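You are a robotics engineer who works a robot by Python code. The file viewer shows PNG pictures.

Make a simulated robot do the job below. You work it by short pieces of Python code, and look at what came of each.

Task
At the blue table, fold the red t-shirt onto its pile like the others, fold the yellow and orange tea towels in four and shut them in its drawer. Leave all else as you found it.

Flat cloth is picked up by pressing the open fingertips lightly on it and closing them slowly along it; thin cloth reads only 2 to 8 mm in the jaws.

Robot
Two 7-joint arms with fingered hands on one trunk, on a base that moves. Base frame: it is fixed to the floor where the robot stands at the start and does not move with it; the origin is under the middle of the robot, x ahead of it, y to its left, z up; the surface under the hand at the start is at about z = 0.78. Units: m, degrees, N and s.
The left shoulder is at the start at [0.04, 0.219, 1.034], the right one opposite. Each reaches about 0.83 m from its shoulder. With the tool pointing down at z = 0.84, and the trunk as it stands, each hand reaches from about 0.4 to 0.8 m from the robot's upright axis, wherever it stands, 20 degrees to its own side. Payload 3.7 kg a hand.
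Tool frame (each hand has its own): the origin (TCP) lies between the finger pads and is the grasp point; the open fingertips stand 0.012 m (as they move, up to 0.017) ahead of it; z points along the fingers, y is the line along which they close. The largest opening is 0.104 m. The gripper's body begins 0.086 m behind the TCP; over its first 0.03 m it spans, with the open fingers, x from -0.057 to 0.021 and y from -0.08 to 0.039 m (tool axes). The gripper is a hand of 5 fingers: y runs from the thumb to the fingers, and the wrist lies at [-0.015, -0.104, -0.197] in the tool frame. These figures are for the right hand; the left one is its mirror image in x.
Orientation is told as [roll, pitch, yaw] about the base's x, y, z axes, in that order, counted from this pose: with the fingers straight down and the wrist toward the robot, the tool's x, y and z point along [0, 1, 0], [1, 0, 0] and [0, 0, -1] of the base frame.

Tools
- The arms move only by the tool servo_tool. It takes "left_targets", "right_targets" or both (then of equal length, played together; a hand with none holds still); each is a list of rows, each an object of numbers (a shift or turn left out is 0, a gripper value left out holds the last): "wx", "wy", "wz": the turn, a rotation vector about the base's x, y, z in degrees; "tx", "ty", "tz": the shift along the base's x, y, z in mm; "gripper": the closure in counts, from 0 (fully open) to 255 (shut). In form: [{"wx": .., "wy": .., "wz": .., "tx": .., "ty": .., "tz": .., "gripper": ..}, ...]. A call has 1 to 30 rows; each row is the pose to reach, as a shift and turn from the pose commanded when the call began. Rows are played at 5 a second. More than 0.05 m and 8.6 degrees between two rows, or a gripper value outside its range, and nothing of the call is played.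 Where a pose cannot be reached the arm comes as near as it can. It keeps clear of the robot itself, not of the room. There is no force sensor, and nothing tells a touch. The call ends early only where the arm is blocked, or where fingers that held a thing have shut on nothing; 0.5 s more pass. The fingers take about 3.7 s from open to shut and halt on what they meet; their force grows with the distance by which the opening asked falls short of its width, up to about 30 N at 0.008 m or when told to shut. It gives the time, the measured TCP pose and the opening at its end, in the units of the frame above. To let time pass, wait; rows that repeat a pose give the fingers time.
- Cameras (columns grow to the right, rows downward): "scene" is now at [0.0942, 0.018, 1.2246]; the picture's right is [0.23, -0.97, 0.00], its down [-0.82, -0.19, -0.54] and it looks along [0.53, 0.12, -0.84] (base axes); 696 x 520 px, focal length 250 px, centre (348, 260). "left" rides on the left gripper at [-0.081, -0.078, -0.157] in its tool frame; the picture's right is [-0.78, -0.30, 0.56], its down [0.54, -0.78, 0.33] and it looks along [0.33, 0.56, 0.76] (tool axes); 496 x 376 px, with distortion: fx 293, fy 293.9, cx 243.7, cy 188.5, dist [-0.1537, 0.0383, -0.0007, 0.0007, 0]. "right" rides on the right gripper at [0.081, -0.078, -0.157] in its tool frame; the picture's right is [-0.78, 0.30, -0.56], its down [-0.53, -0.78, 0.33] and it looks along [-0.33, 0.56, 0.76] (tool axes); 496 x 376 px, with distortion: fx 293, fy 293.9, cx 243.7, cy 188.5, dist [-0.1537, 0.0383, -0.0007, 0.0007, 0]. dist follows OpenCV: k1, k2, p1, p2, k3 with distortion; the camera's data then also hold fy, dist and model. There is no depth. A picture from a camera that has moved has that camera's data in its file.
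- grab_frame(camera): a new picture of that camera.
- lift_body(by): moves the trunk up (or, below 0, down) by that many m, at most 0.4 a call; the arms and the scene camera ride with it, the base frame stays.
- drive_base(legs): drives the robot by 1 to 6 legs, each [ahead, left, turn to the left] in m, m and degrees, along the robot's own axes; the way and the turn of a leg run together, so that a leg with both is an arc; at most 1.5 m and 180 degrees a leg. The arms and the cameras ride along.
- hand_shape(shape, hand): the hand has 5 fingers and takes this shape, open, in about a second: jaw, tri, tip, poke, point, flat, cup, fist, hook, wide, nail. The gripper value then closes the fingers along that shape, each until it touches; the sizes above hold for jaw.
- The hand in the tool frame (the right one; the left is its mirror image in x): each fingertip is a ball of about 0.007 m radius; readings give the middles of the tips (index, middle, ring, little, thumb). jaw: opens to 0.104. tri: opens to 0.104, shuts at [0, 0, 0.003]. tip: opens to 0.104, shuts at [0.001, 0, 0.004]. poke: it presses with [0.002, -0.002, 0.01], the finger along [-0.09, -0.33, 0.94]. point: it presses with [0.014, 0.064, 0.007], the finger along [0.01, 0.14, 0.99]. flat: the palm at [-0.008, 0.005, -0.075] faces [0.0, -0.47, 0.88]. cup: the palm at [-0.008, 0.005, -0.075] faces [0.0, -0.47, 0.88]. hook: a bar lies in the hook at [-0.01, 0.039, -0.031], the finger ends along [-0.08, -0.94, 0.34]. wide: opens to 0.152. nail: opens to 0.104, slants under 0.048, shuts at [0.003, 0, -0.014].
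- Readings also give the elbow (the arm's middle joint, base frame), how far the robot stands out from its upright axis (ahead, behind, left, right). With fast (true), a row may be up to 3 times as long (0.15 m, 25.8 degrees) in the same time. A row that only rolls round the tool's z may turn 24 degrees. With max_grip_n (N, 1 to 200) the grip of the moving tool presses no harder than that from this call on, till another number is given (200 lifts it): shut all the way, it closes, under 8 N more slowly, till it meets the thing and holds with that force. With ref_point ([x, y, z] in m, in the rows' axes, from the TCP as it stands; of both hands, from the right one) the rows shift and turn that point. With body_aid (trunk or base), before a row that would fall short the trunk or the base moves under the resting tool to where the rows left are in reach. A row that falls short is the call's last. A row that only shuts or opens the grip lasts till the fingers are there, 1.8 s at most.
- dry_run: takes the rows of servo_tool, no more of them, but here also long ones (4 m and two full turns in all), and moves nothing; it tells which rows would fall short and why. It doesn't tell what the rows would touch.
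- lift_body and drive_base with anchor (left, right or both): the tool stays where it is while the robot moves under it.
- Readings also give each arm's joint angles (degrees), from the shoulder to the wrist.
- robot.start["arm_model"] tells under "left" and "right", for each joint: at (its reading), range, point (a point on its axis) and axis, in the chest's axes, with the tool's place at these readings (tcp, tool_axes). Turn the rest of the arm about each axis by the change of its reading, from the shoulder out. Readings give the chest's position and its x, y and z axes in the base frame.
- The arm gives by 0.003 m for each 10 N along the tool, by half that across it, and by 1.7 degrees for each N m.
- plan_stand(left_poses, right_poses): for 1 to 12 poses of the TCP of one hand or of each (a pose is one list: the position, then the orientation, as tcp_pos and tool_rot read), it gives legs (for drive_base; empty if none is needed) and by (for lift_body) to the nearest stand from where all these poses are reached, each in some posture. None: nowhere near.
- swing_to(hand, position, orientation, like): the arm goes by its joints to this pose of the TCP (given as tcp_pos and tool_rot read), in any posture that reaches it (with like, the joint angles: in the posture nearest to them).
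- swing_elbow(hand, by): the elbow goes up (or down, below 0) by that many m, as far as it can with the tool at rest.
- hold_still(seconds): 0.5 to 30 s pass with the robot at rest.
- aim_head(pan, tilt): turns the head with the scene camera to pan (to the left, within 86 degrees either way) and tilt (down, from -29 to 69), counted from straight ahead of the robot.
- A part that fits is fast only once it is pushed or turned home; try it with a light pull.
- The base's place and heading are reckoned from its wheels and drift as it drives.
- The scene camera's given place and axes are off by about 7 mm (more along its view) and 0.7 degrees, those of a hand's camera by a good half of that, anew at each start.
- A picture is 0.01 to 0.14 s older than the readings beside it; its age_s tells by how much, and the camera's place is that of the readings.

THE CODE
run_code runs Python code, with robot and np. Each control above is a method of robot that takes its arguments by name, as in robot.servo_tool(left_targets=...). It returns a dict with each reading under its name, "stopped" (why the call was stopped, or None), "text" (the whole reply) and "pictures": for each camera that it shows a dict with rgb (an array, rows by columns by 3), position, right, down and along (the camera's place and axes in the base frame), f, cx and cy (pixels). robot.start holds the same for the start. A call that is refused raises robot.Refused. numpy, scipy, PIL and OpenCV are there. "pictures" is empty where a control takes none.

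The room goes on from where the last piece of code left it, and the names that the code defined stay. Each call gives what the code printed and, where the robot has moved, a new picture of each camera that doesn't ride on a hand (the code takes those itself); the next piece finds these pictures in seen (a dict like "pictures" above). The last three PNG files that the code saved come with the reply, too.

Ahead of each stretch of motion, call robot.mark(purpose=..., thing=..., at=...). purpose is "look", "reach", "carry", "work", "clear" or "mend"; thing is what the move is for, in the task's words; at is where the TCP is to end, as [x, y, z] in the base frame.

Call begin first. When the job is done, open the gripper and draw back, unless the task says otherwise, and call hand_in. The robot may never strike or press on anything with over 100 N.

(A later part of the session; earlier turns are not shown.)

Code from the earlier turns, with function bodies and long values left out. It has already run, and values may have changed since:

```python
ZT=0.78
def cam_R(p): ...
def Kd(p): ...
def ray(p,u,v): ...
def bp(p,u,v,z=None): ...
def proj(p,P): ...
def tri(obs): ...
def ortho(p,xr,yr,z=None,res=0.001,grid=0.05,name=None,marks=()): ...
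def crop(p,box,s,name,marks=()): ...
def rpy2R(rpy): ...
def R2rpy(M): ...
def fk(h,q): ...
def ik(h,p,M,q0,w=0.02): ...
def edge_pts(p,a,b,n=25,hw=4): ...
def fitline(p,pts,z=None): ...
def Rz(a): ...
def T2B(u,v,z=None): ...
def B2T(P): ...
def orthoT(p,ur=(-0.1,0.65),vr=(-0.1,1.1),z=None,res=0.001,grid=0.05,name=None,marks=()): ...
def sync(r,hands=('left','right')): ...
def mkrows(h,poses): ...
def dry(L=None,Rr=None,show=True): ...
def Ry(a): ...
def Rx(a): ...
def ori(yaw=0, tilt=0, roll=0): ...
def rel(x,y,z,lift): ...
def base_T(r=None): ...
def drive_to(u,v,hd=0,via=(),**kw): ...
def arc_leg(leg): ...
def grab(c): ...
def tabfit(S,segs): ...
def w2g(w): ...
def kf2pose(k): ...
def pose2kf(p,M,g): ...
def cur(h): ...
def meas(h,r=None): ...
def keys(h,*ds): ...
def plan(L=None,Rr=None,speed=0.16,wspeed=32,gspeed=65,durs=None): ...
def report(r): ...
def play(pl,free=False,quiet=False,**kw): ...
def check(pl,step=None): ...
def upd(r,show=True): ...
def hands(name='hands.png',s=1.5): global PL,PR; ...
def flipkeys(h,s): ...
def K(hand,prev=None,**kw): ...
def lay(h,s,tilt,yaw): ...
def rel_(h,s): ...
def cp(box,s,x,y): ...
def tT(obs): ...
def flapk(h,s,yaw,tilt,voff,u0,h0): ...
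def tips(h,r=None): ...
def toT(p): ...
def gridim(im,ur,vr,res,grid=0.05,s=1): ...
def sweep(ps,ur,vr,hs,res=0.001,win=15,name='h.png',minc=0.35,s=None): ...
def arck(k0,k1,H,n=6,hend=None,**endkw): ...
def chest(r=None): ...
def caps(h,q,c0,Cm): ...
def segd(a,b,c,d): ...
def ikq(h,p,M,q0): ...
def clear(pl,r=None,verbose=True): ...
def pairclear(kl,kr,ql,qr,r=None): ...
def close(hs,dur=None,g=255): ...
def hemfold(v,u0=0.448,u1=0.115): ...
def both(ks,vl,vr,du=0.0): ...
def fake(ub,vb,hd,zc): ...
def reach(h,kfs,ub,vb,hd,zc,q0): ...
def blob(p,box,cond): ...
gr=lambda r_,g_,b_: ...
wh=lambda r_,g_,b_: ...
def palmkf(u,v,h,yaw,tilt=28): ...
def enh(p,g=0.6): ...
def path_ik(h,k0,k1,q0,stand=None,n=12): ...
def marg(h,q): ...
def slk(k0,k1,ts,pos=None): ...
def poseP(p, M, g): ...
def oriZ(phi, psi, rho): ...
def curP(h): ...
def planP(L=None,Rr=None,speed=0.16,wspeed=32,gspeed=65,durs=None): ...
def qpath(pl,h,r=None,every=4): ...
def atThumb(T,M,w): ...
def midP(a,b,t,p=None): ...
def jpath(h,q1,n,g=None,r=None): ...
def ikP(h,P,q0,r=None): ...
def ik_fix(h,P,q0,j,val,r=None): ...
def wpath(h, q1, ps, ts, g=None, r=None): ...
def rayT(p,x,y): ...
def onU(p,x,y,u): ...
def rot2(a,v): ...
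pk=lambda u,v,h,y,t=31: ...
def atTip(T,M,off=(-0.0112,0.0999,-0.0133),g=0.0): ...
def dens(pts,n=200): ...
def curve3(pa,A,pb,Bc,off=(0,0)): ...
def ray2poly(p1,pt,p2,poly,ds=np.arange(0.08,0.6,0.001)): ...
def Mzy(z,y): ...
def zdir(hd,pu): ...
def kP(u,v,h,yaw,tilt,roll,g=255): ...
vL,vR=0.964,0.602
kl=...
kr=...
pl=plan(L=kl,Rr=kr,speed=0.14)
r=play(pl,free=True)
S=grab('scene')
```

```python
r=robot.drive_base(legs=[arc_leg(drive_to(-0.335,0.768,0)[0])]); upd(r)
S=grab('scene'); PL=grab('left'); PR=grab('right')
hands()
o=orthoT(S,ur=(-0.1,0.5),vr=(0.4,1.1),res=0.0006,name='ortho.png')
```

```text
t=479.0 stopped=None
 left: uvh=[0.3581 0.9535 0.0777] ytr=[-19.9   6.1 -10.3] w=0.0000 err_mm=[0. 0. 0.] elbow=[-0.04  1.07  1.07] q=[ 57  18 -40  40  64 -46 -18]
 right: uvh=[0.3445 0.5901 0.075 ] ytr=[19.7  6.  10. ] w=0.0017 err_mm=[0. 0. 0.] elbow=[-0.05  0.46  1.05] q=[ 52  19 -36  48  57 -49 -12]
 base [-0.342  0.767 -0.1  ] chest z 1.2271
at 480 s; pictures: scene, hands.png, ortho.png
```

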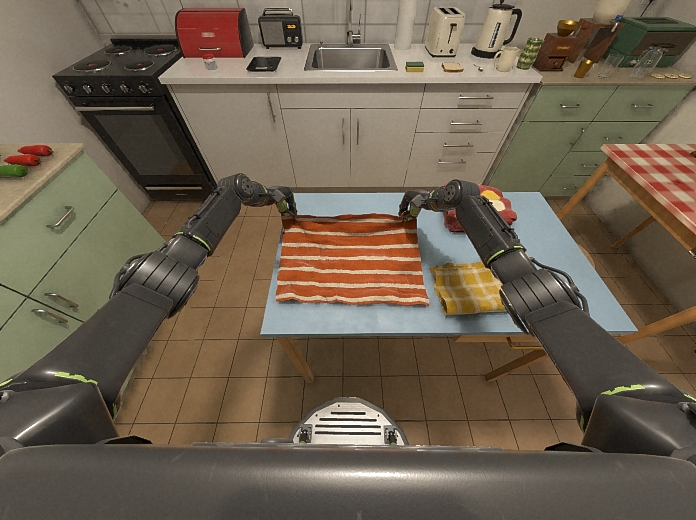

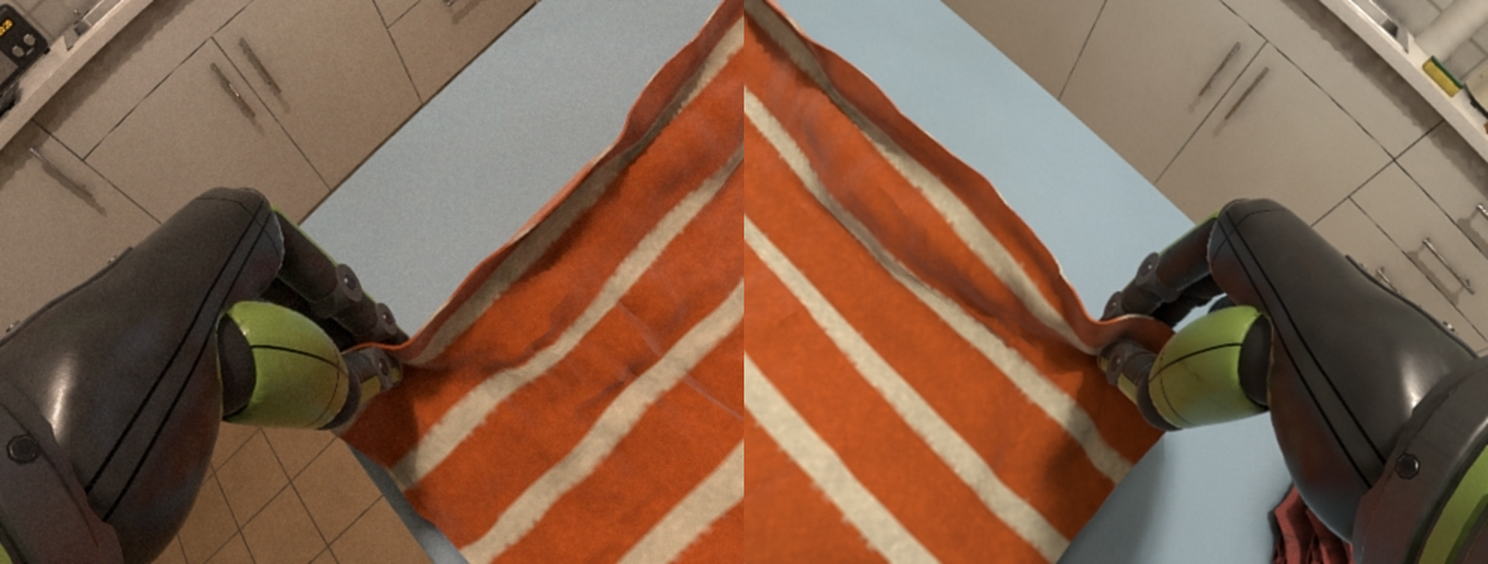

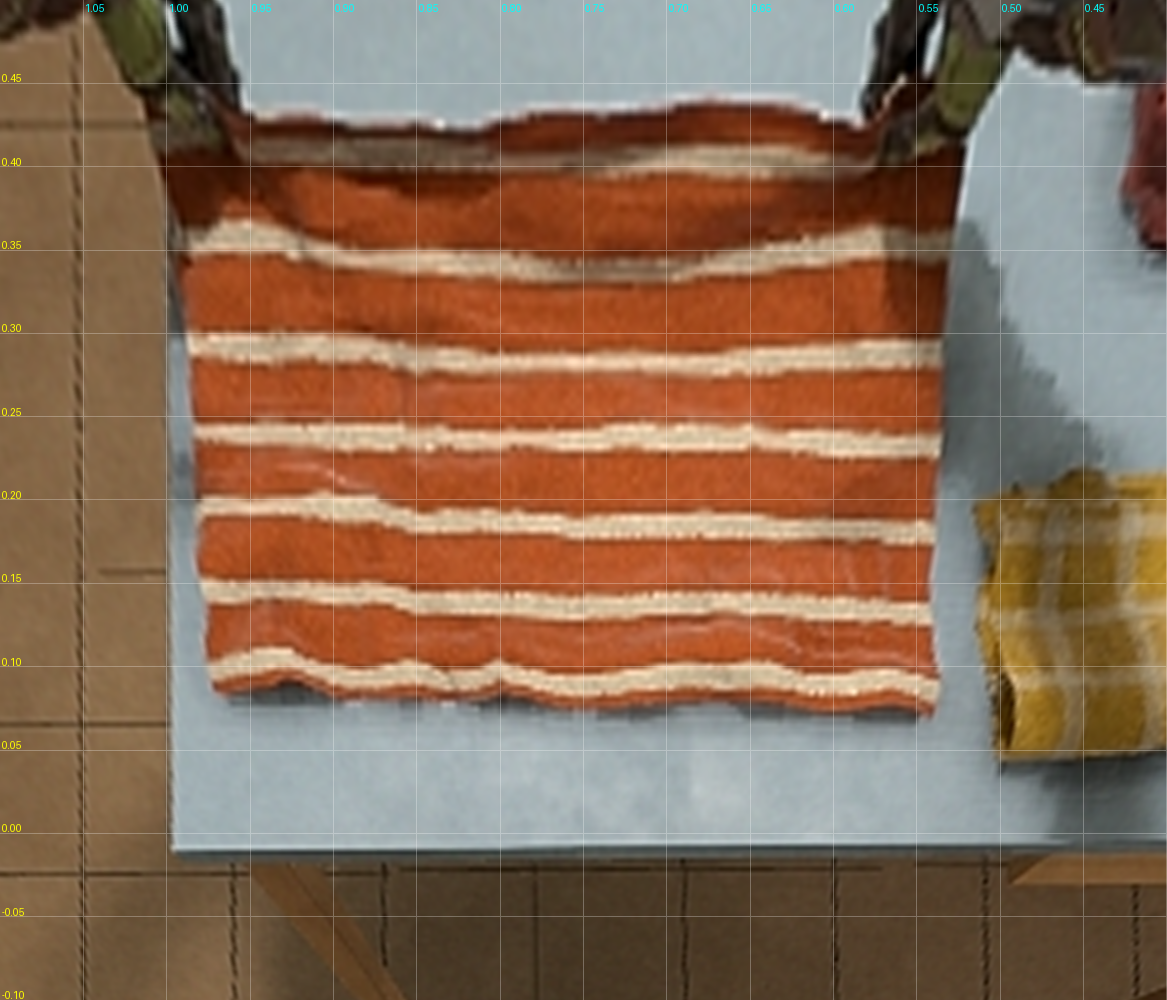

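```python
kl=keys('left',dict(u=0.305,v=0.952,h=0.068,tilt=22,yaw=-17,roll=-8),dict(u=0.222,v=0.95,h=0.06,tilt=38,yaw=-13,roll=-6),dict(u=0.142,v=0.948,h=0.048,tilt=48,yaw=-9,roll=-4))
kr=keys('right',dict(u=0.293,v=0.589,h=0.066,tilt=22,yaw=17,roll=8),dict(u=0.212,v=0.587,h=0.06,tilt=38,yaw=13,roll=6),dict(u=0.133,v=0.585,h=0.048,tilt=48,yaw=9,roll=4))
pl=plan(L=kl,Rr=kr,speed=0.09)
ok=check(pl); clear(pl); qpath(pl,'right',every=5)
if ok:
    robot.mark(purpose='work', thing='orange tea towel', at=[float(x) for x in T2B(0.10,0.585,ZT+0.025)])
    r=play(pl)
    S=grab('scene'); PL=grab('left'); PR=grab('right')
    hands()
    o=orthoT(S,ur=(-0.1,0.5),vr=(0.4,1.1),res=0.0006,name='ortho.png')
```

```text
13 rows (step 1 ): ['every row is in reach']
arm-arm (np.float64(0.216), (12, 'Lcam', 'Rcam')) table (np.float64(0.055), (12, 'Lpalm')) ikerr 0.0002
right 4 [ 21.  28. -28.  85.  35. -26.   6.] 0.0 [-0.18  0.4   0.97]
right 9 [ -5.  20. -13. 100.  16. -10.   6.] 0.0 [-0.3   0.44  0.93]
right 12 [-15.  15.  -9. 103.  11.   0.   3.] 0.0 [-0.36  0.47  0.93]
["left joints allow a turn about the tool's z of: [130.0, -20.0]", "right joints allow a turn about the tool's z of: [20.0, -130.0]"]
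t=483.6 stopped=None
 left: uvh=[0.141  0.9476 0.048 ] ytr=[-9.1 47.9 -3.7] w=0.0000 err_mm=[-1.  -0.4 -0. ] elbow=[-0.35  1.07  0.93] q=[-14  15  -9 102  11  -1   4]
 right: uvh=[0.1324 0.5858 0.0478] ytr=[ 8.9 48.   4.1] w=0.0017 err_mm=[-0.6  0.8 -0.2] elbow=[-0.36  0.47  0.93] q=[-15  15  -9 103  13   0   1]
at 484 s; pictures: scene, hands.png, ortho.png
```

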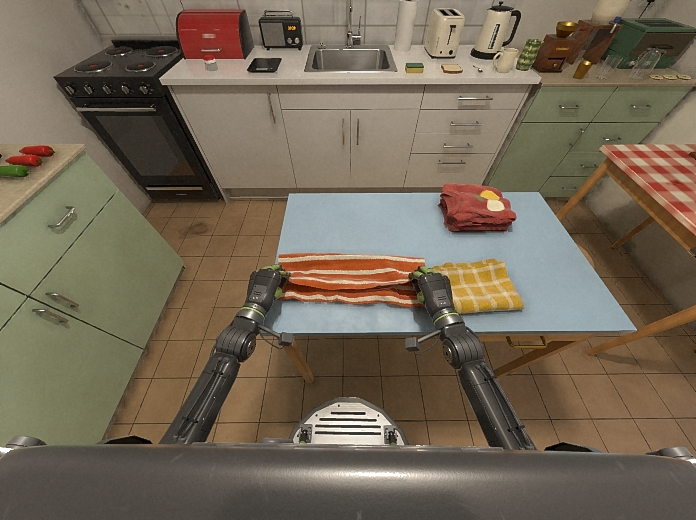

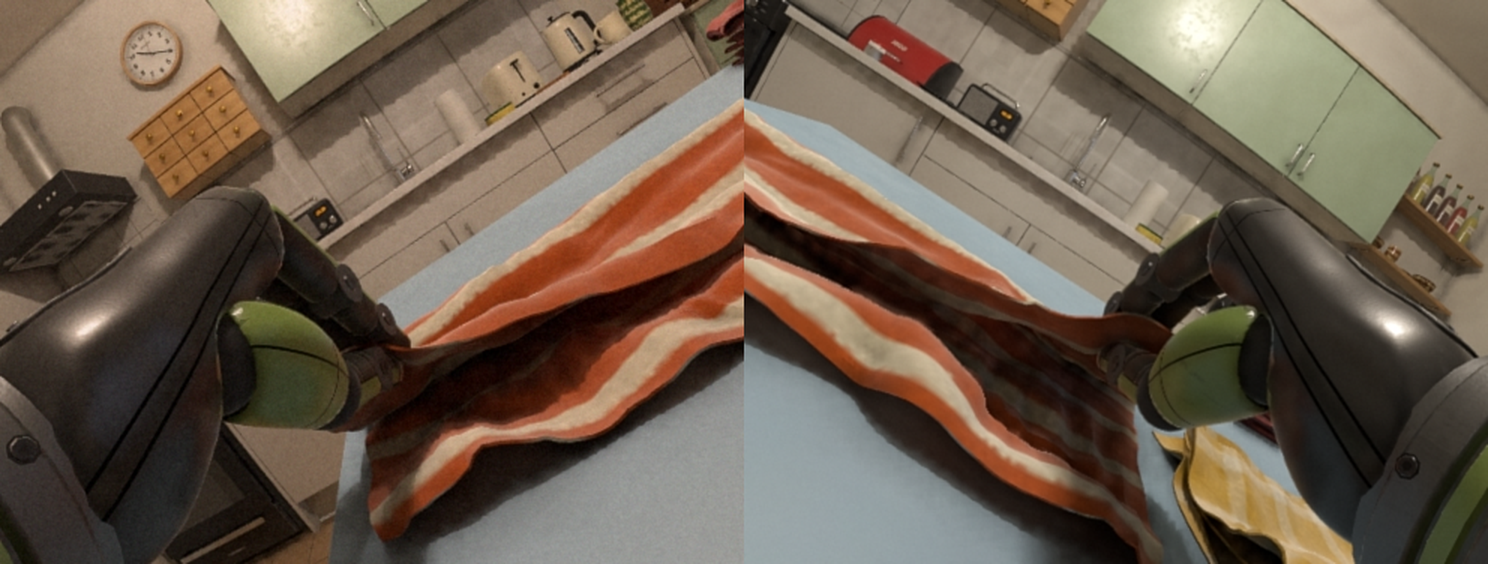

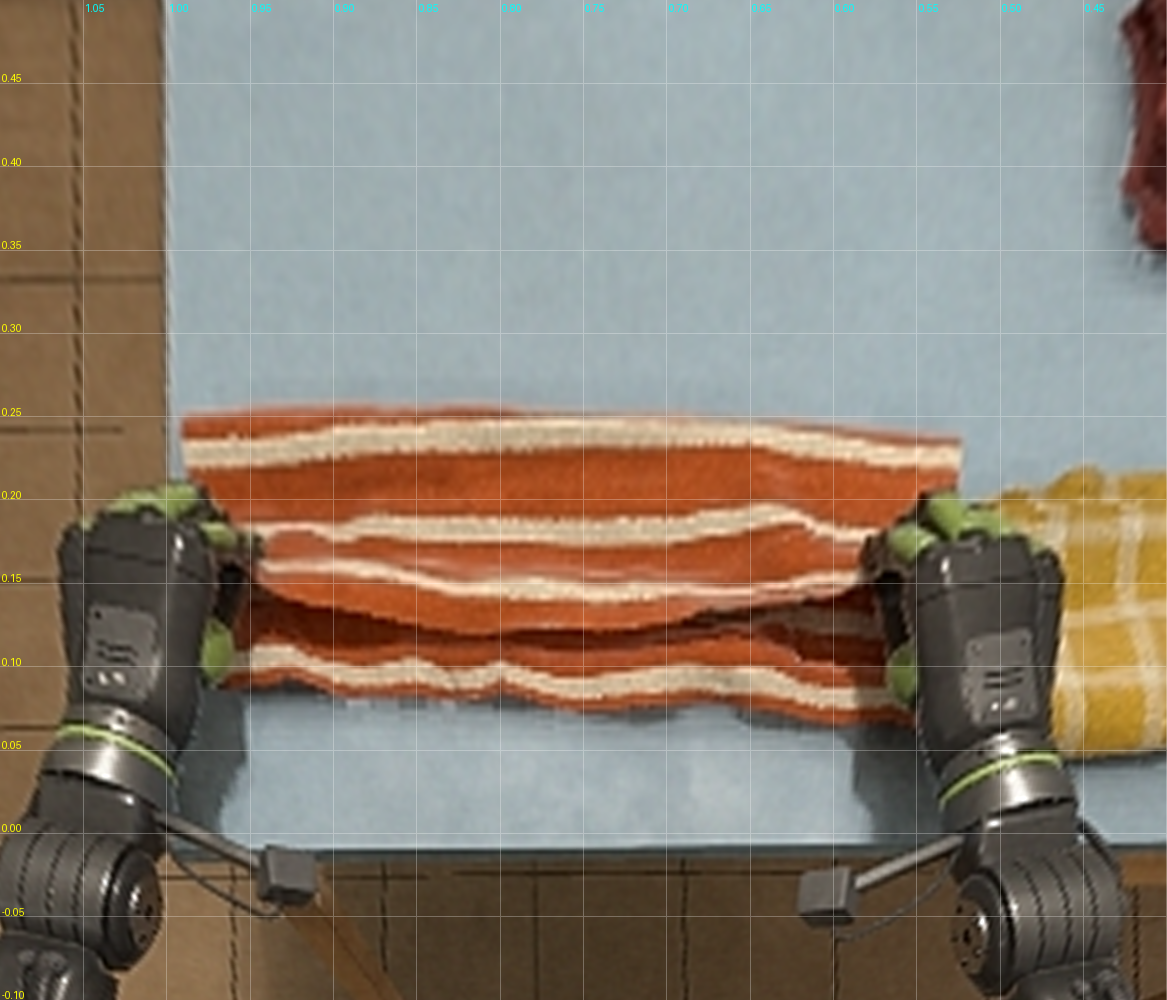

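```python
def E(p,g=0.7):
    q=dict(p); e=enh(p,g); q['rgb']=e['rgb'] if isinstance(e,dict) else e; return q
crop(E(PL),(220,50,496,376),4,'L.png'); crop(E(PR),(0,50,300,376),4,'R.png')
print(S['position'])
for P in [(0.08,0.972,0.005),(0.065,0.54,0.005),(0.07,0.76,0.012),(0.10,0.76,0.035)]:
    X=T2B(P[0],P[1],ZT+P[2]); print(P,np.round(proj(PL,X),1),np.round(proj(PR,X),1),np.round(proj(S,X),1))
print('cornerL',np.round(B2T(bp(PL,258,361,ZT+0.004)),3), 'cornerR', np.round(B2T(bp(PR,272,375,ZT+0.004)),3))
```

```text
[0.2828 0.6968 1.4225]
(0.08, 0.972, 0.005) [247.7 377.6] [-8276.1 -3023.9] [275.1 300.9]
(0.065, 0.54, 0.005) [ 61262.  -23389.5] [274.7 403.3] [429.2 305.9]
(0.07, 0.76, 0.012) [703.2 121.1] [-125.5  145.8] [350.2 303.1]
(0.1, 0.76, 0.035) [563.5  91.2] [-37.2 109.6] [350.3 289.5]
cornerL [0.09  0.967 0.784] cornerR [0.087 0.537 0.784]
at 484 s; pictures: L.png, R.png
```

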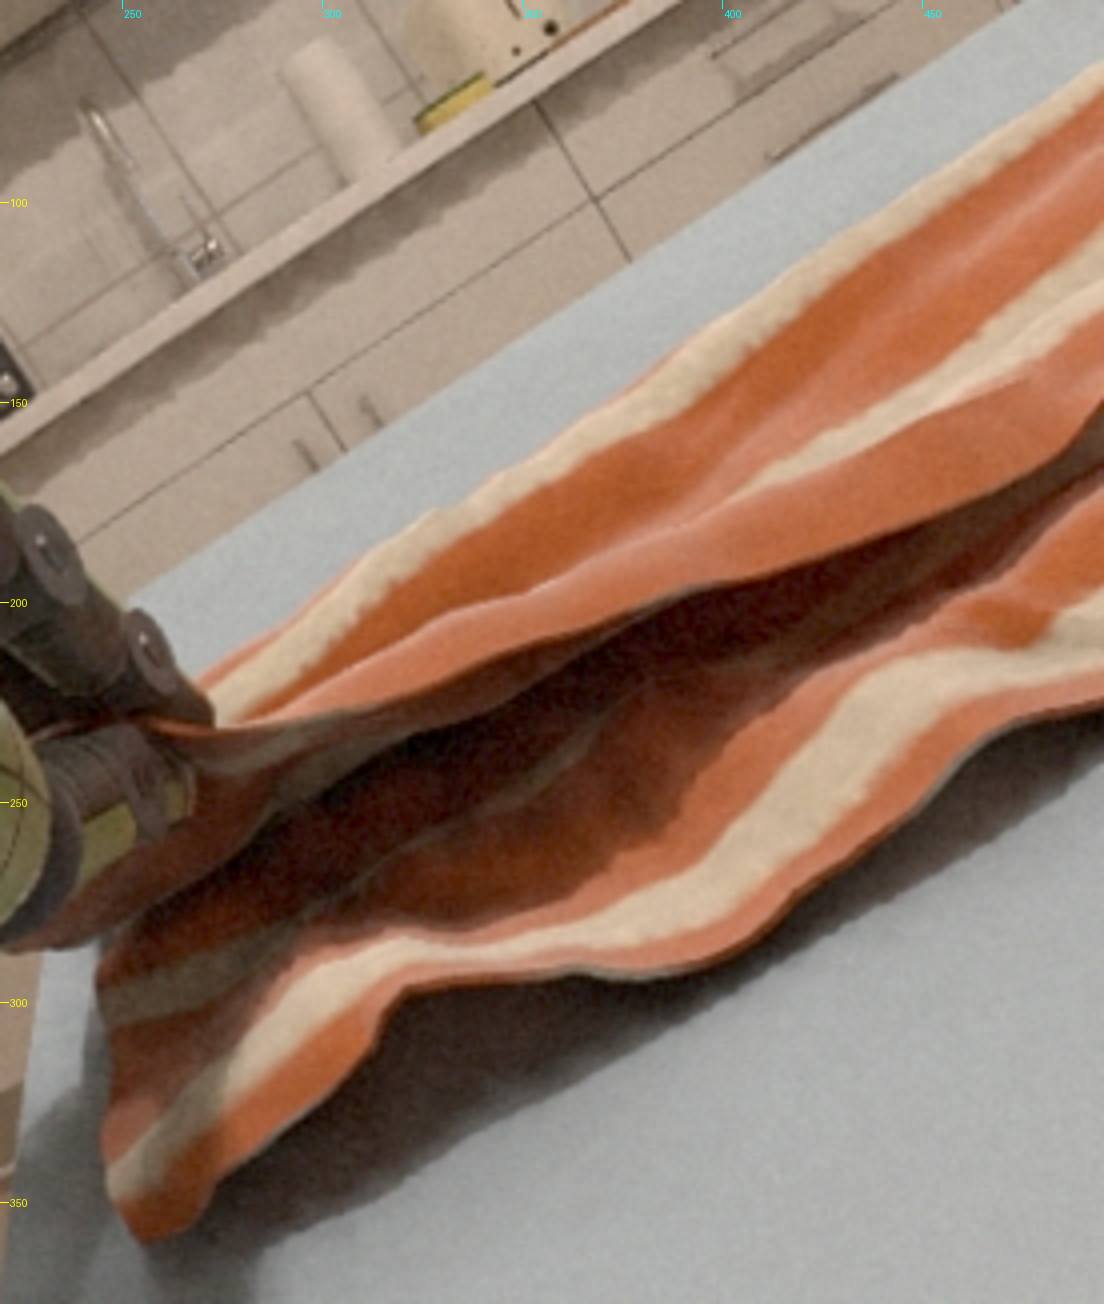

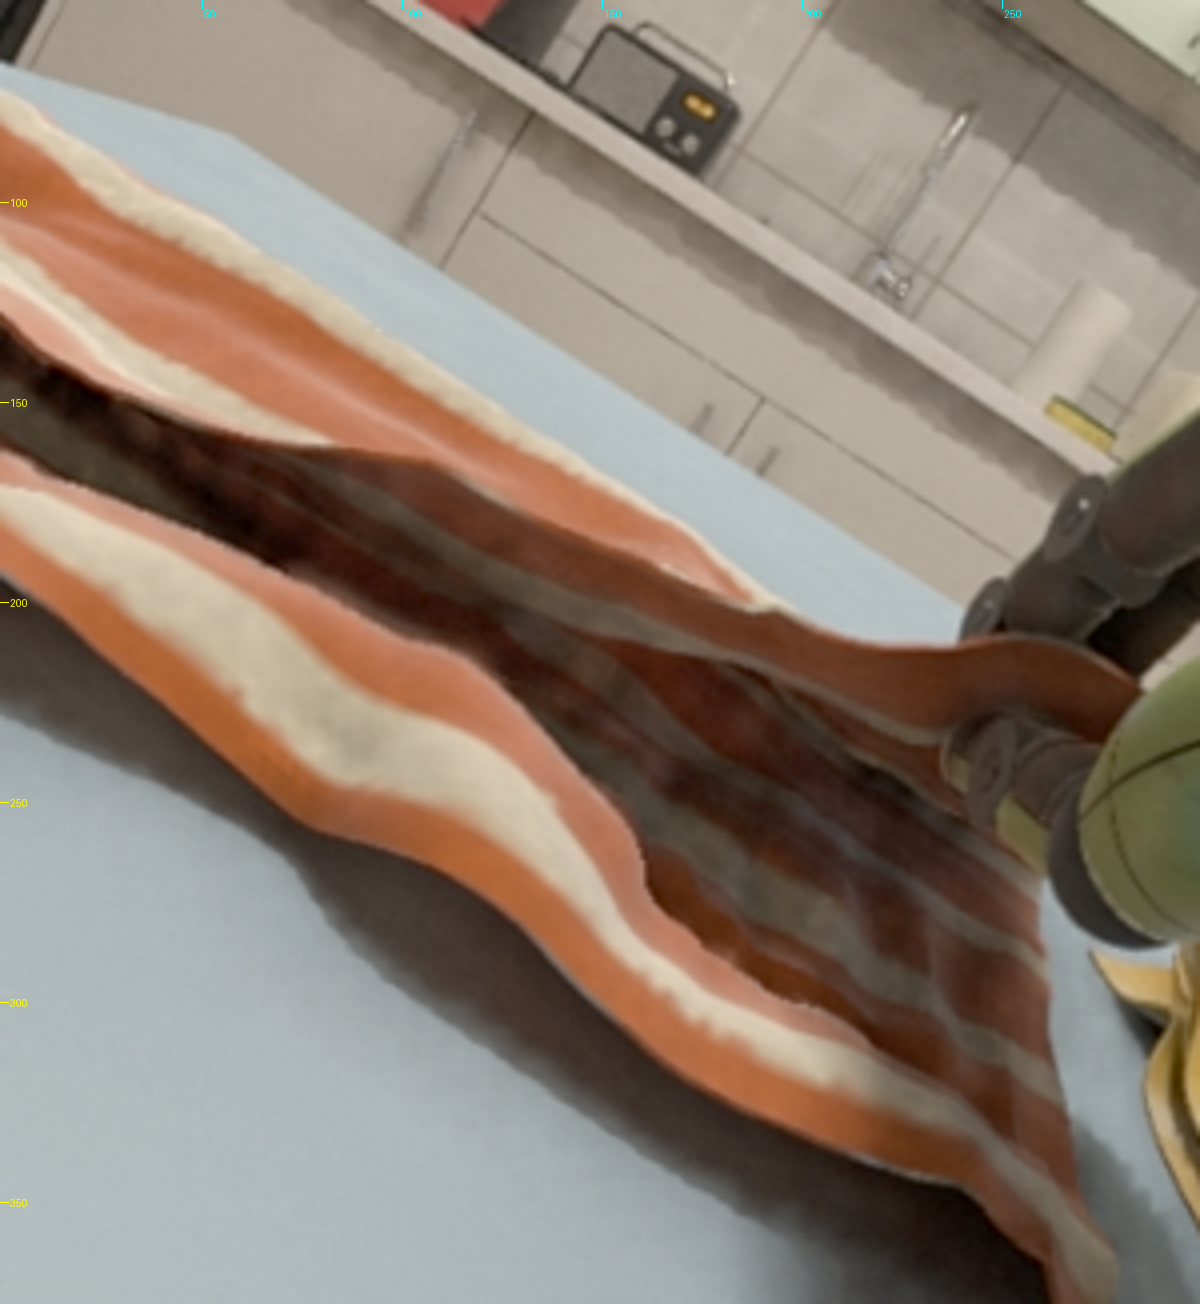

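```python
kl=keys('left',dict(u=0.112,v=0.946,h=0.041,tilt=50,yaw=-7,roll=-3),dict(u=0.103,v=0.945,h=0.025,tilt=50,yaw=-6))
kr=keys('right',dict(u=0.101,v=0.584,h=0.041,tilt=50,yaw=7,roll=3),dict(u=0.091,v=0.584,h=0.025,tilt=50,yaw=5))
pl=plan(L=kl,Rr=kr,speed=0.05)
r=play(pl)
S=grab('scene'); PL=grab('left'); PR=grab('right')
hands()
o=orthoT(S,ur=(-0.05,0.35),vr=(0.45,1.05),z=ZT+0.015,res=0.0005,name='ortho.png')
```

```text
["left joints allow a turn about the tool's z of: [130.0, -20.0]", "right joints allow a turn about the tool's z of: [20.0, -130.0]"]
t=485.5 stopped=None
 left: uvh=[0.1013 0.9444 0.0259] ytr=[-5.8 50.1 -3.3] w=0.0000 err_mm=[-1.7 -0.6  0.9] elbow=[-0.39  1.03  0.93] q=[-21   9  -7 101   8   8   0]
 right: uvh=[0.09   0.5851 0.026 ] ytr=[ 5.1 50.1  2.9] w=0.0017 err_mm=[-1.   1.1  1. ] elbow=[-0.4   0.5   0.93] q=[-23   8  -6 102  10   9  -3]
at 487 s; pictures: scene, hands.png, ortho.png
```

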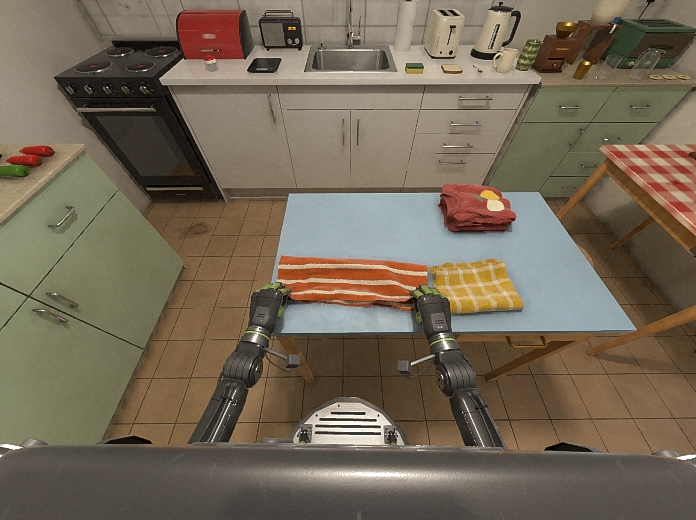

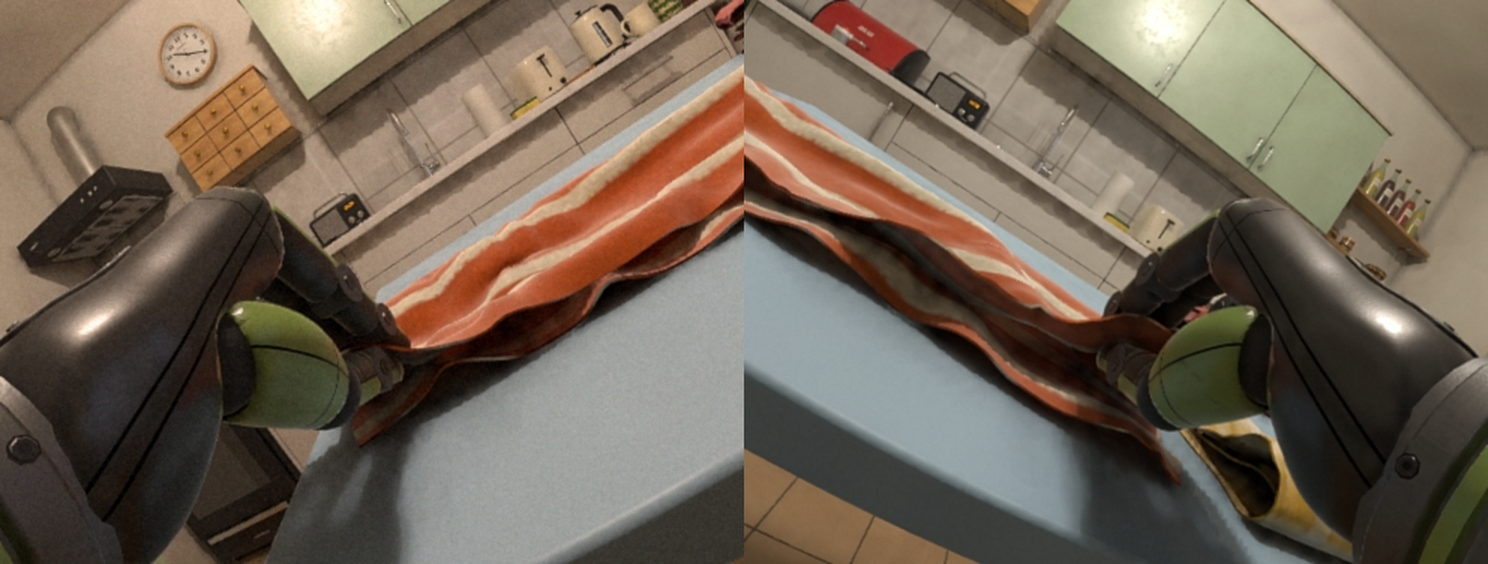

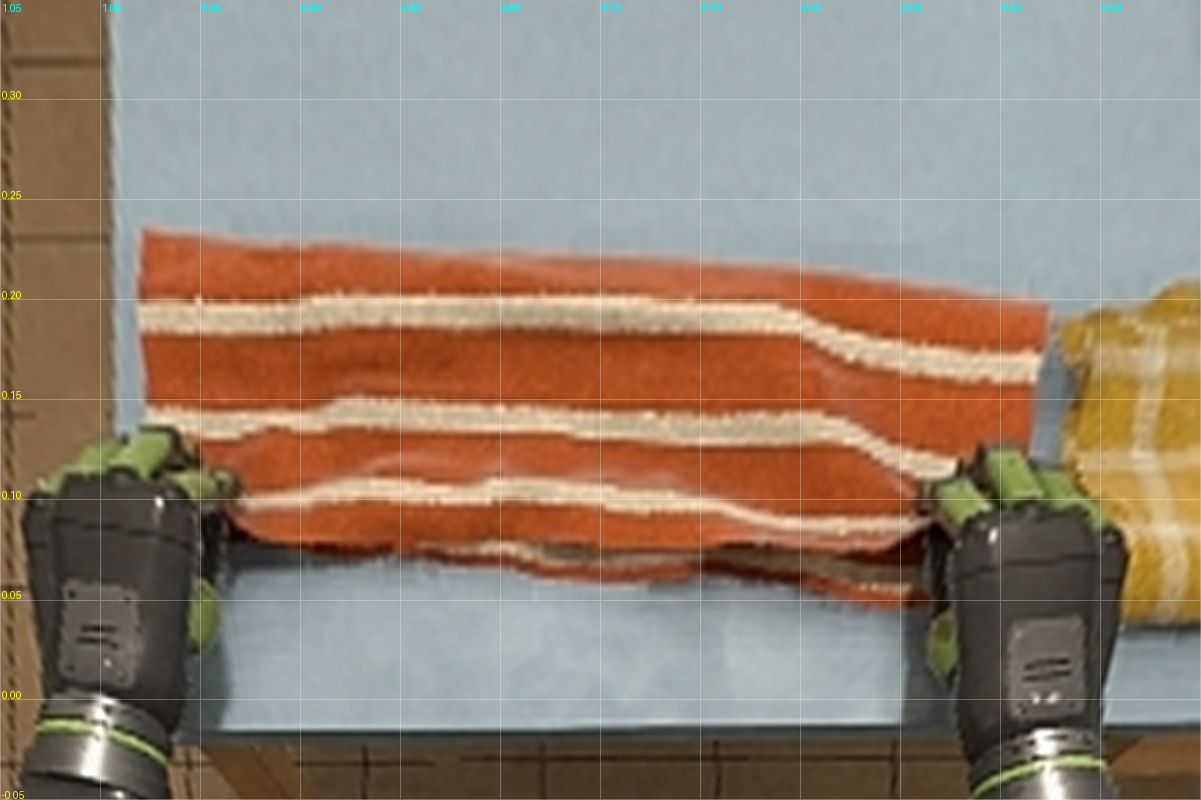

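```python
robot.mark(purpose='clear', thing='orange tea towel', at=[float(x) for x in T2B(0.04,0.584,ZT+0.07)])
kl=keys('left',dict(u=0.102,h=0.029,g=w2g(0.012)),dict(u=0.096,h=0.034,g=w2g(0.022)),dict(u=0.055,h=0.036,g=w2g(0.026)),dict(u=0.04,h=0.075,tilt=36,yaw=-22,g=w2g(0.03)))
kr=keys('right',dict(u=0.090,h=0.029,g=w2g(0.012)),dict(u=0.082,h=0.034,g=w2g(0.022)),dict(u=0.032,h=0.036,g=w2g(0.026)),dict(u=0.022,h=0.075,tilt=36,yaw=6,g=w2g(0.03)))
pl=plan(L=kl,Rr=kr,speed=0.08)
ok=check(pl); clear(pl)
if ok:
    r=play(pl)
    S=grab('scene'); PL=grab('left'); PR=grab('right')
    hands()
    o=orthoT(S,ur=(-0.05,0.35),vr=(0.45,1.05),z=ZT+0.015,res=0.0005,name='ortho.png')
```

```text
12 rows (step 1 ): ['every row is in reach']
arm-arm (np.float64(0.186), (4, 'Lcam', 'Rcam')) table (np.float64(0.031), (0, 'Rpalm')) ikerr 0.0003
["left joints allow a turn about the tool's z of: [40.0, -40.0]", "right joints allow a turn about the tool's z of: [10.0, -70.0]"]
t=490.9 stopped=None
 left: uvh=[0.0399 0.945  0.076 ] ytr=[-21.7  36.   -3.1] w=0.0316 err_mm=[-0.1  0.   1. ] elbow=[-0.4   1.16  0.98] q=[-27  35 -10 124  18 -15   9]
 right: uvh=[0.0217 0.5851 0.0746] ytr=[ 6.2 36.2  3. ] w=0.0307 err_mm=[-0.3  1.1 -0.4] elbow=[-0.47  0.5   0.96] q=[-35   8  -3 128  10 -19  -2]
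at 491 s; pictures: scene, hands.png, ortho.png
```

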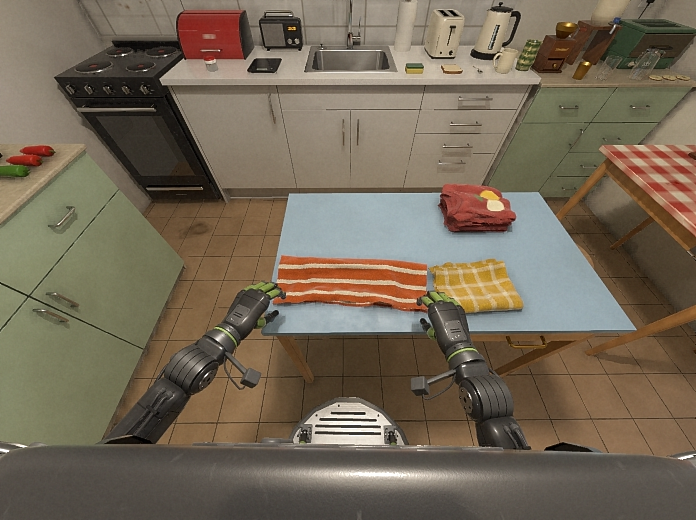

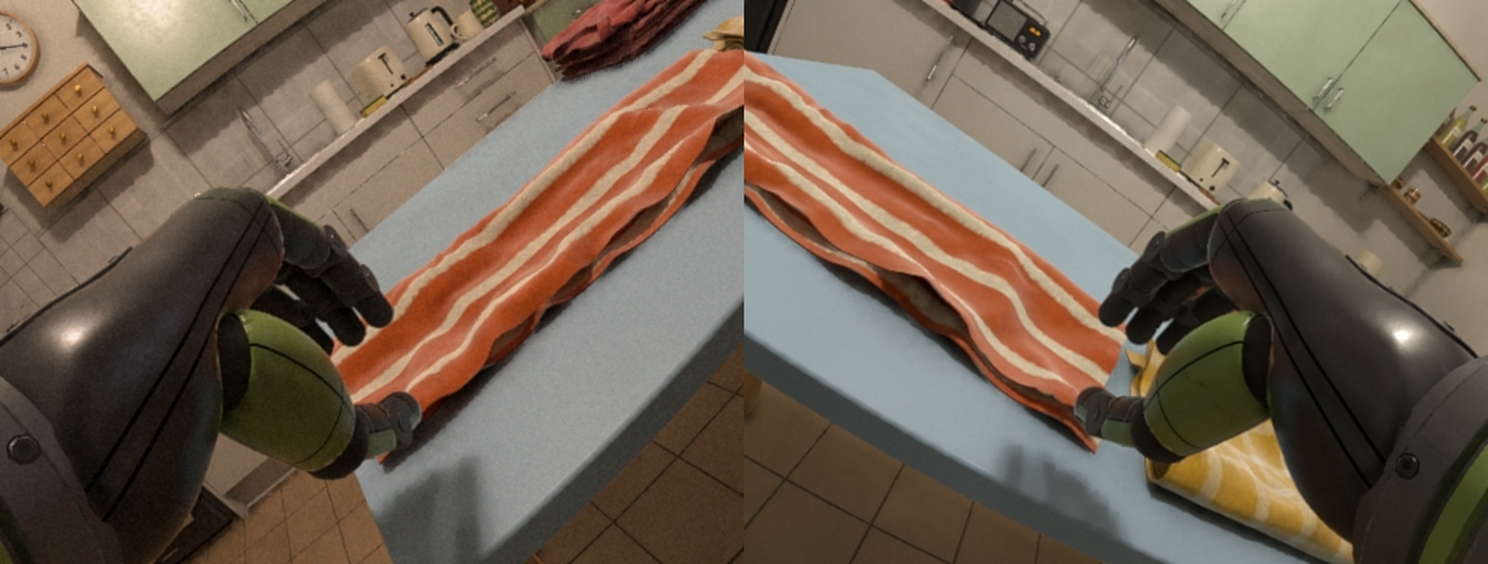

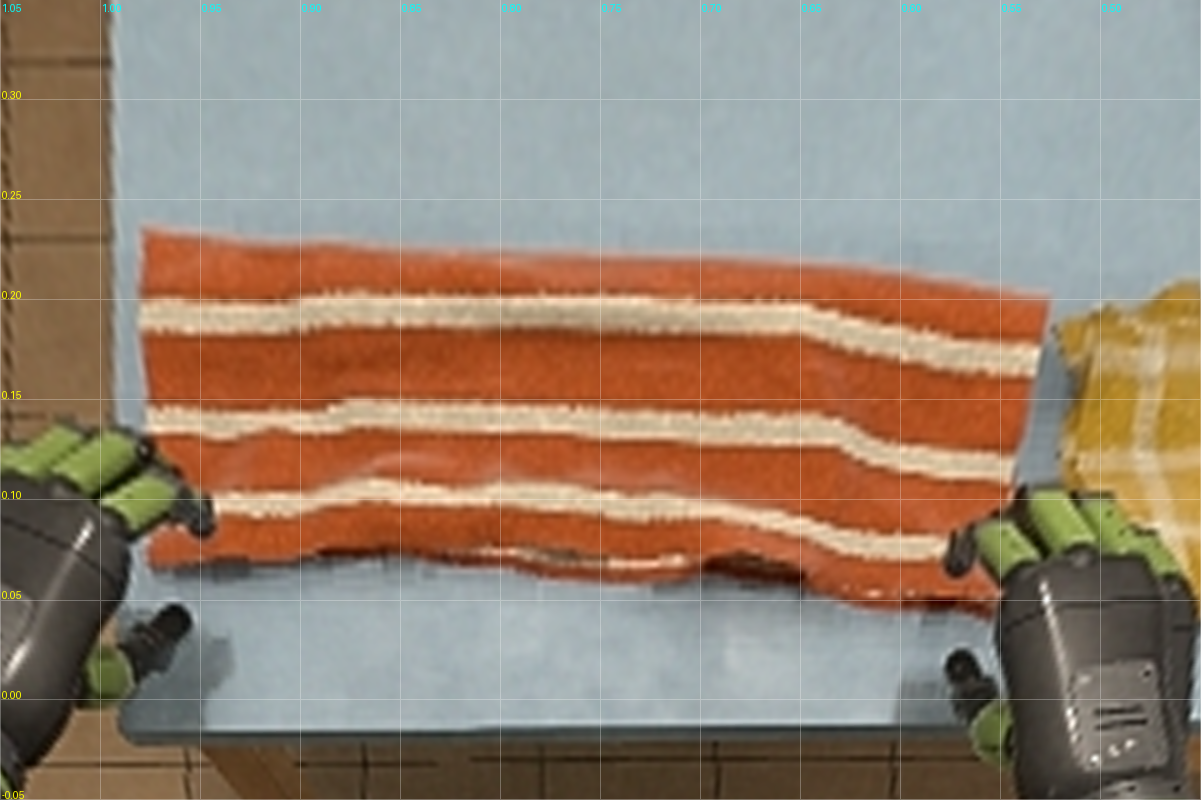

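```python
def Mo(yaw,tilt,roll): return kP(0,0,0,yaw,tilt,roll)[1]
A0=np.array([0.12,0.895]); B0=np.array([0.137,0.585]); c0=(A0+B0)/2; d0=(B0-A0)/2
Af=np.array([0.041,0.715]); TH=94
def rot(a,v): a=np.radians(a); return np.array([[np.cos(a),-np.sin(a)],[np.sin(a),np.cos(a)]])@v
cf=Af+rot(TH,d0)*1.012
yl=lambda t:-52+62*t; yr=lambda t:8+66*t
def turnpose(t,hh=0.009,cu=None):
    c=c0+(cf-c0)*t+np.array([0.11*t*(1-t)*1.3,0.04*t*(1-t)])
    d=rot(TH*t,d0)*(1+0.012*min(1,2*t))
    a=c-d; b=c+d
    return atThumb([a[0],a[1],hh],Mo(yl(t),15,0),0.03), atThumb([b[0],b[1],hh],Mo(yr(t),15,0),0.03),a,b
for t in (0,0.25,0.5,0.75,0.9,1): print(t,np.round(turnpose(t)[2:],3).tolist())
up=turnpose(0,0.05); dn=turnpose(0)
print(np.round(B2T(dn[0][0])-[0,0,ZT],3),np.round(B2T(dn[1][0])-[0,0,ZT],3), dn[0][2])
ts=[0.125*i for i in range(1,9)]
pl_all=planP(L=[up[0],dn[0]]+[turnpose(t)[0] for t in ts],Rr=[up[1],dn[1]]+[turnpose(t)[1] for t in ts],speed=0.12)
print(check(pl_all)); clear(pl_all); qpath(pl_all,'left',every=5); qpath(pl_all,'right',every=5)
```

```text
0 [[0.12, 0.895], [0.137, 0.585]]
0.25 [[0.102, 0.886], [0.242, 0.607]]
0.5 [[0.078, 0.848], [0.319, 0.647]]
0.75 [[0.056, 0.788], [0.357, 0.699]]
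0.9 [[0.046, 0.745], [0.36, 0.732]]
1 [[0.041, 0.715], [0.353, 0.754]]
[0.135 0.909 0.017] [0.133 0.605 0.017] 181.44230769230768
75 rows (step 3 ): ["left hand would fall short: row 4, 5, 6, 7, 8, 9, 10, 11, 12, 13, 14, 15, 16, 17, 18, 19, 20, 21, 22, 23, 24, 25 (row 4: the arm would meet the robot's body; short by 0.038 m and 4.0 degrees; no clear posture reaches the last pose from here; with body_aid the robot looks for a place from which the rows are in reach)", 'right hand would fall short: row 9, 10, 11, 12, 13, 14, 15, 16, 17, 18, 19, 20, 21, 22, 23, 24, 25 (row 9: joint 1, 7 at its end (1 is at the shoulder); short by 0.03 m and 6.0 degrees; no clear posture reaches the last pose from here; it does with the base -0.1 m ahead and 0.0 to the left and the trunk moved by -0.15; with body_aid the robot looks for a place from which the rows are in reach)']
False
arm-arm (np.float64(-0.06), (18, 'Lwrist', 'Rfore')) table (np.float64(-0.04), (70, 'Rpalm')) ikerr 2.1104
left 4 [-38.  14. -12. 130.   4. -17.   3.] 0.0 [1.15 0.16 0.97]
left 9 [-59. -14. -22. 128. -15.  -2.  -7.] 0.0 [1.02 0.28 1.05]
left 14 [-66. -18. -44. 106.  35.  40. -64.] 0.0053 [1.   0.3  1.09]
left 19 [-44. -23. -75.  60.  64. 101. -63.] 0.0534 [0.95 0.24 1.02]
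left 24 [ 15. -23. -40.   2. 113. 115.  64.] 0.6491 [ 0.87 -0.04  0.95]
left 29 [170. -23. -11.   2. 133.  71. 172.] 1.2615 [0.9  0.02 1.52]
left 34 [170. -23. -10.   2. 124.  71. 172.] 1.3734 [0.9  0.02 1.52]
left 39 [170. -23.   1.   2. 128.  79. 172.] 1.4592 [0.9  0.02 1.52]
left 44 [170. -23.   8.   2. 128.  82. 172.] 1.5507 [0.9  0.02 1.52]
left 49 [170. -23.  14.   2. 128.  85. 172.] 1.6249 [0.91 0.02 1.52]
left 54 [170. -23.  20.   2. 127.  87. 172.] 1.6735 [0.91 0.01 1.52]
left 59 [170. -23.  24.   2. 126.  88. 172.] 1.6917 [0.91 0.01 1.52]
left 64 [170. -23.  27.   2. 123.  89. 172.] 1.7257 [0.91 0.01 1.52]
left 69 [170. -23.  29.   2. 121.  94. 172.] 1.7235 [0.91 0.01 1.52]
left 74 [170.  55.  11.   2. 100.  49. 172.] 2.1104 [ 1.28 -0.07  1.41]
right 4 [-43.   5.   3. 131.  10. -15.  -1.] 0.0002 [0.64 0.34 0.98]
right 9 [-54.  -1.  10. 133.  11.  -9.   2.] 0.0 [0.68 0.37 1.02]
right 14 [-62.  -9.  18. 134.  14.  -3.   6.] 0.0 [0.73 0.38 1.06]
right 19 [-65. -19.  30. 134.  19.  -3.  11.] 0.0 [0.78 0.36 1.08]
right 24 [-59. -23.  46. 133.   9. -13.  33.] 0.0187 [0.79 0.34 1.06]
right 29 [-53. -22.  58. 130.  -2. -31.  55.] 0.0 [0.77 0.33 1.04]
right 34 [-47. -11.  70. 122.  -2. -50.  62.] 0.0 [0.72 0.34 1.01]
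right 39 [-43.   2.  78. 107.  -2. -63.  66.] 0.0 [0.64 0.35 0.99]
right 44 [-41.  14.  83.  89.  -4. -68.  69.] 0.0 [0.57 0.35 1.  ]
right 49 [-41.  26.  86.  69.  -5. -67.  71.] 0.0 [0.51 0.35 1.02]
right 54 [-42.  35.  87.  50.  -6. -63.  73.] 0.0003 [0.46 0.35 1.04]
right 59 [-41.  40.  87.  41.  -7. -59.  75.] 0.0001 [0.44 0.34 1.05]
right 64 [-46.  18.  87.  62.   1. -48.  64.] 0.0 [0.56 0.37 1.02]
right 69 [-66.   6.  66.  58.  66.  -9.  18.] 0.0344 [0.64 0.42 1.09]
right 74 [-66.  26.  17.  19.  37.  45.  79.] 0.1007 [0.54 0.42 1.09]
at 491 s; pictures: scene
```

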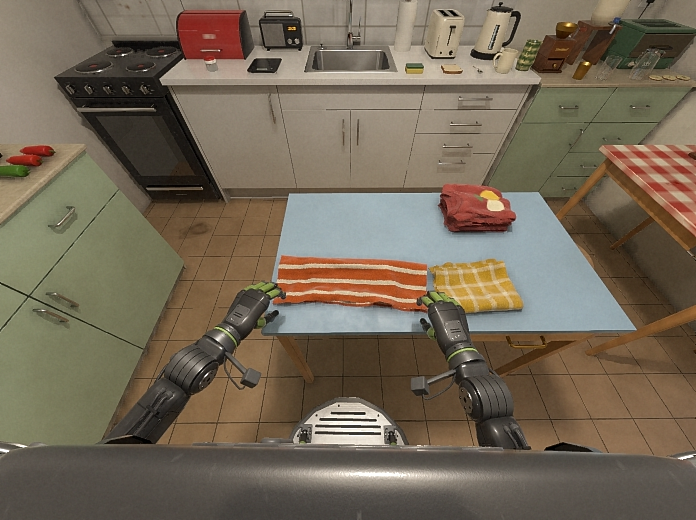

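```python
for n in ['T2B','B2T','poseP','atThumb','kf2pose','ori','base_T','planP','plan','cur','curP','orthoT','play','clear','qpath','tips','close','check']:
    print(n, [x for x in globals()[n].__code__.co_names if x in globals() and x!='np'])
import dis
print([ (i.opname,i.argval) for i in dis.get_instructions(T2B) if i.opname.startswith('LOAD')])
print([ (i.opname,i.argval) for i in dis.get_instructions(Rz) if i.opname.startswith('LOAD')][:12])
```

```text
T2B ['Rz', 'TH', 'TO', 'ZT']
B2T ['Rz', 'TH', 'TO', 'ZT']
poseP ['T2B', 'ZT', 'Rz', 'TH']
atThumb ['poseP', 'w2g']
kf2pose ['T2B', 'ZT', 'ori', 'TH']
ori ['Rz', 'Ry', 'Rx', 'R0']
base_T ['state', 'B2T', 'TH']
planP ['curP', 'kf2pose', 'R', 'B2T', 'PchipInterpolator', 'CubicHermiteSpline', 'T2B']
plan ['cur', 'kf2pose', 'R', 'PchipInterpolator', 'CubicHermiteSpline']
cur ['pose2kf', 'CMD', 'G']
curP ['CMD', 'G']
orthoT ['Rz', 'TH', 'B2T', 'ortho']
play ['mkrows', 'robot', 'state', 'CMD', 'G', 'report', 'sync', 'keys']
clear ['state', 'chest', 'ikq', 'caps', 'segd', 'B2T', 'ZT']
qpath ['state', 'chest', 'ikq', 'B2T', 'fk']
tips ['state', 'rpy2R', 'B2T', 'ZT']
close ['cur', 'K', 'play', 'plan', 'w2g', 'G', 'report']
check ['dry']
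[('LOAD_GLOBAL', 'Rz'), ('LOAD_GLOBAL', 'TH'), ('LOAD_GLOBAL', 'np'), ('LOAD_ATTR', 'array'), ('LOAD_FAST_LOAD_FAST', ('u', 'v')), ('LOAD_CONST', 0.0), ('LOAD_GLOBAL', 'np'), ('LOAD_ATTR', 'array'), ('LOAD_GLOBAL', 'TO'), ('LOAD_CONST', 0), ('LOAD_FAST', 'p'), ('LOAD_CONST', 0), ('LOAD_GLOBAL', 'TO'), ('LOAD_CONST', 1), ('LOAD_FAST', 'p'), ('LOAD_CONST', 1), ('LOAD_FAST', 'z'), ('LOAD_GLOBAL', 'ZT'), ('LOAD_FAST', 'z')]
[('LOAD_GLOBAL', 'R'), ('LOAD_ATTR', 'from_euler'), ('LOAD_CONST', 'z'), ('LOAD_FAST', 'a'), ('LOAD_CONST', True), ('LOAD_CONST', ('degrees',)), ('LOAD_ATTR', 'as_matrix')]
at 491 s; pictures: none, as the robot has not moved
```

```python
TH=-12.4
print(T2B(0.255,0.16,0.045), 'expected 0.63740908 -0.00148994'); print(base_T(), np.round(cur('left'),3))
def MT(yaw,tilt,roll): return ori(yaw,tilt,roll)
print(np.abs(Rz(TH)@MT(10,15,3)-kP(0,0,0,10,15,3)[1]).max())
ANG=94
cf=Af+rot(ANG,d0)*1.012
def turnpose(t,hh=0.009):
    c=c0+(cf-c0)*t+np.array([0.11*t*(1-t)*1.3,0.04*t*(1-t)])
    d=rot(ANG*t,d0)*(1+0.012*min(1,2*t))
    a=c-d; b=c+d
    return atThumb([a[0],a[1],hh],MT(yl(t),15,0),0.03), atThumb([b[0],b[1],hh],MT(yr(t),15,0),0.03),a,b
up=turnpose(0,0.05); dn=turnpose(0)
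print(np.round(B2T(dn[0][0])-[0,0,ZT],3),np.round(B2T(dn[1][0])-[0,0,ZT],3), dn[0][2])
pl_all=planP(L=[up[0],dn[0]]+[turnpose(t)[0] for t in ts],Rr=[up[1],dn[1]]+[turnpose(t)[1] for t in ts],speed=0.12)
print(check(pl_all)); clear(pl_all); qpath(pl_all,'left',every=5); qpath(pl_all,'right',every=5)
```

```text
[ 0.63740908 -0.00148994  0.045     ] expected 0.63740908 -0.00148994
(np.float64(-0.3423493191312511), np.float64(0.7672845063536528), -0.09999999999999964) [ 4.00000e-02  9.45000e-01  7.50000e-02 -2.20000e+01  3.60000e+01
 -3.00000e+00  1.81442e+02]
5.551115123125783e-17
[0.133 0.879 0.017] [0.158 0.588 0.017] 181.44230769230768
22 rows (step 1 ): ['right hand would fall short: row 18, 19, 20, 21, 22 (row 18: the arm is stretched; short by 0.025 m and 6.0 degrees; no clear posture reaches the last pose from here; it does with the base 0.1 m ahead and 0.0 to the left and the trunk moved by -0.15; with body_aid the robot looks for a place from which the rows are in reach)']
False
arm-arm (np.float64(0.052), (21, 'Lfingers', 'Rcam')) table (np.float64(0.052), (7, 'Lpalm')) ikerr 0.0884
left 4 [ 30.  47. -54. 103.  59. -33. -10.] 0.0 [-0.18  1.21  1.04]
left 9 [ 25.  42. -52.  99.  47. -31.  -2.] 0.0 [-0.19  1.19  1.01]
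left 14 [  8.  29. -38. 109.   9. -46.  23.] 0.0 [-0.25  1.13  0.95]
left 19 [ -4.  -2. -40. 105. -37. -63.  43.] 0.0 [-0.31  0.96  0.91]
left 21 [ -5. -14. -42.  95. -54. -68.  54.] 0.0 [-0.31  0.9   0.92]
right 4 [  0.   5.  -5. 112.   7. -59.  -1.] 0.0 [-0.28  0.52  0.91]
right 9 [ 11.   9.  -9.  91.  17. -49.  -9.] 0.0 [-0.22  0.5   0.92]
right 14 [ 39.   9. -19.  50.  50. -42. -42.] 0.0001 [-0.09  0.5   1.  ]
right 19 [ 63.  -7. -30.   2.  85. -47. -91.] 0.0733 [-0.01  0.59  1.1 ]
right 21 [ 64.  -9. -35.   2.  88. -53. -96.] 0.0884 [-0.02  0.61  1.1 ]
at 491 s; pictures: scene
```

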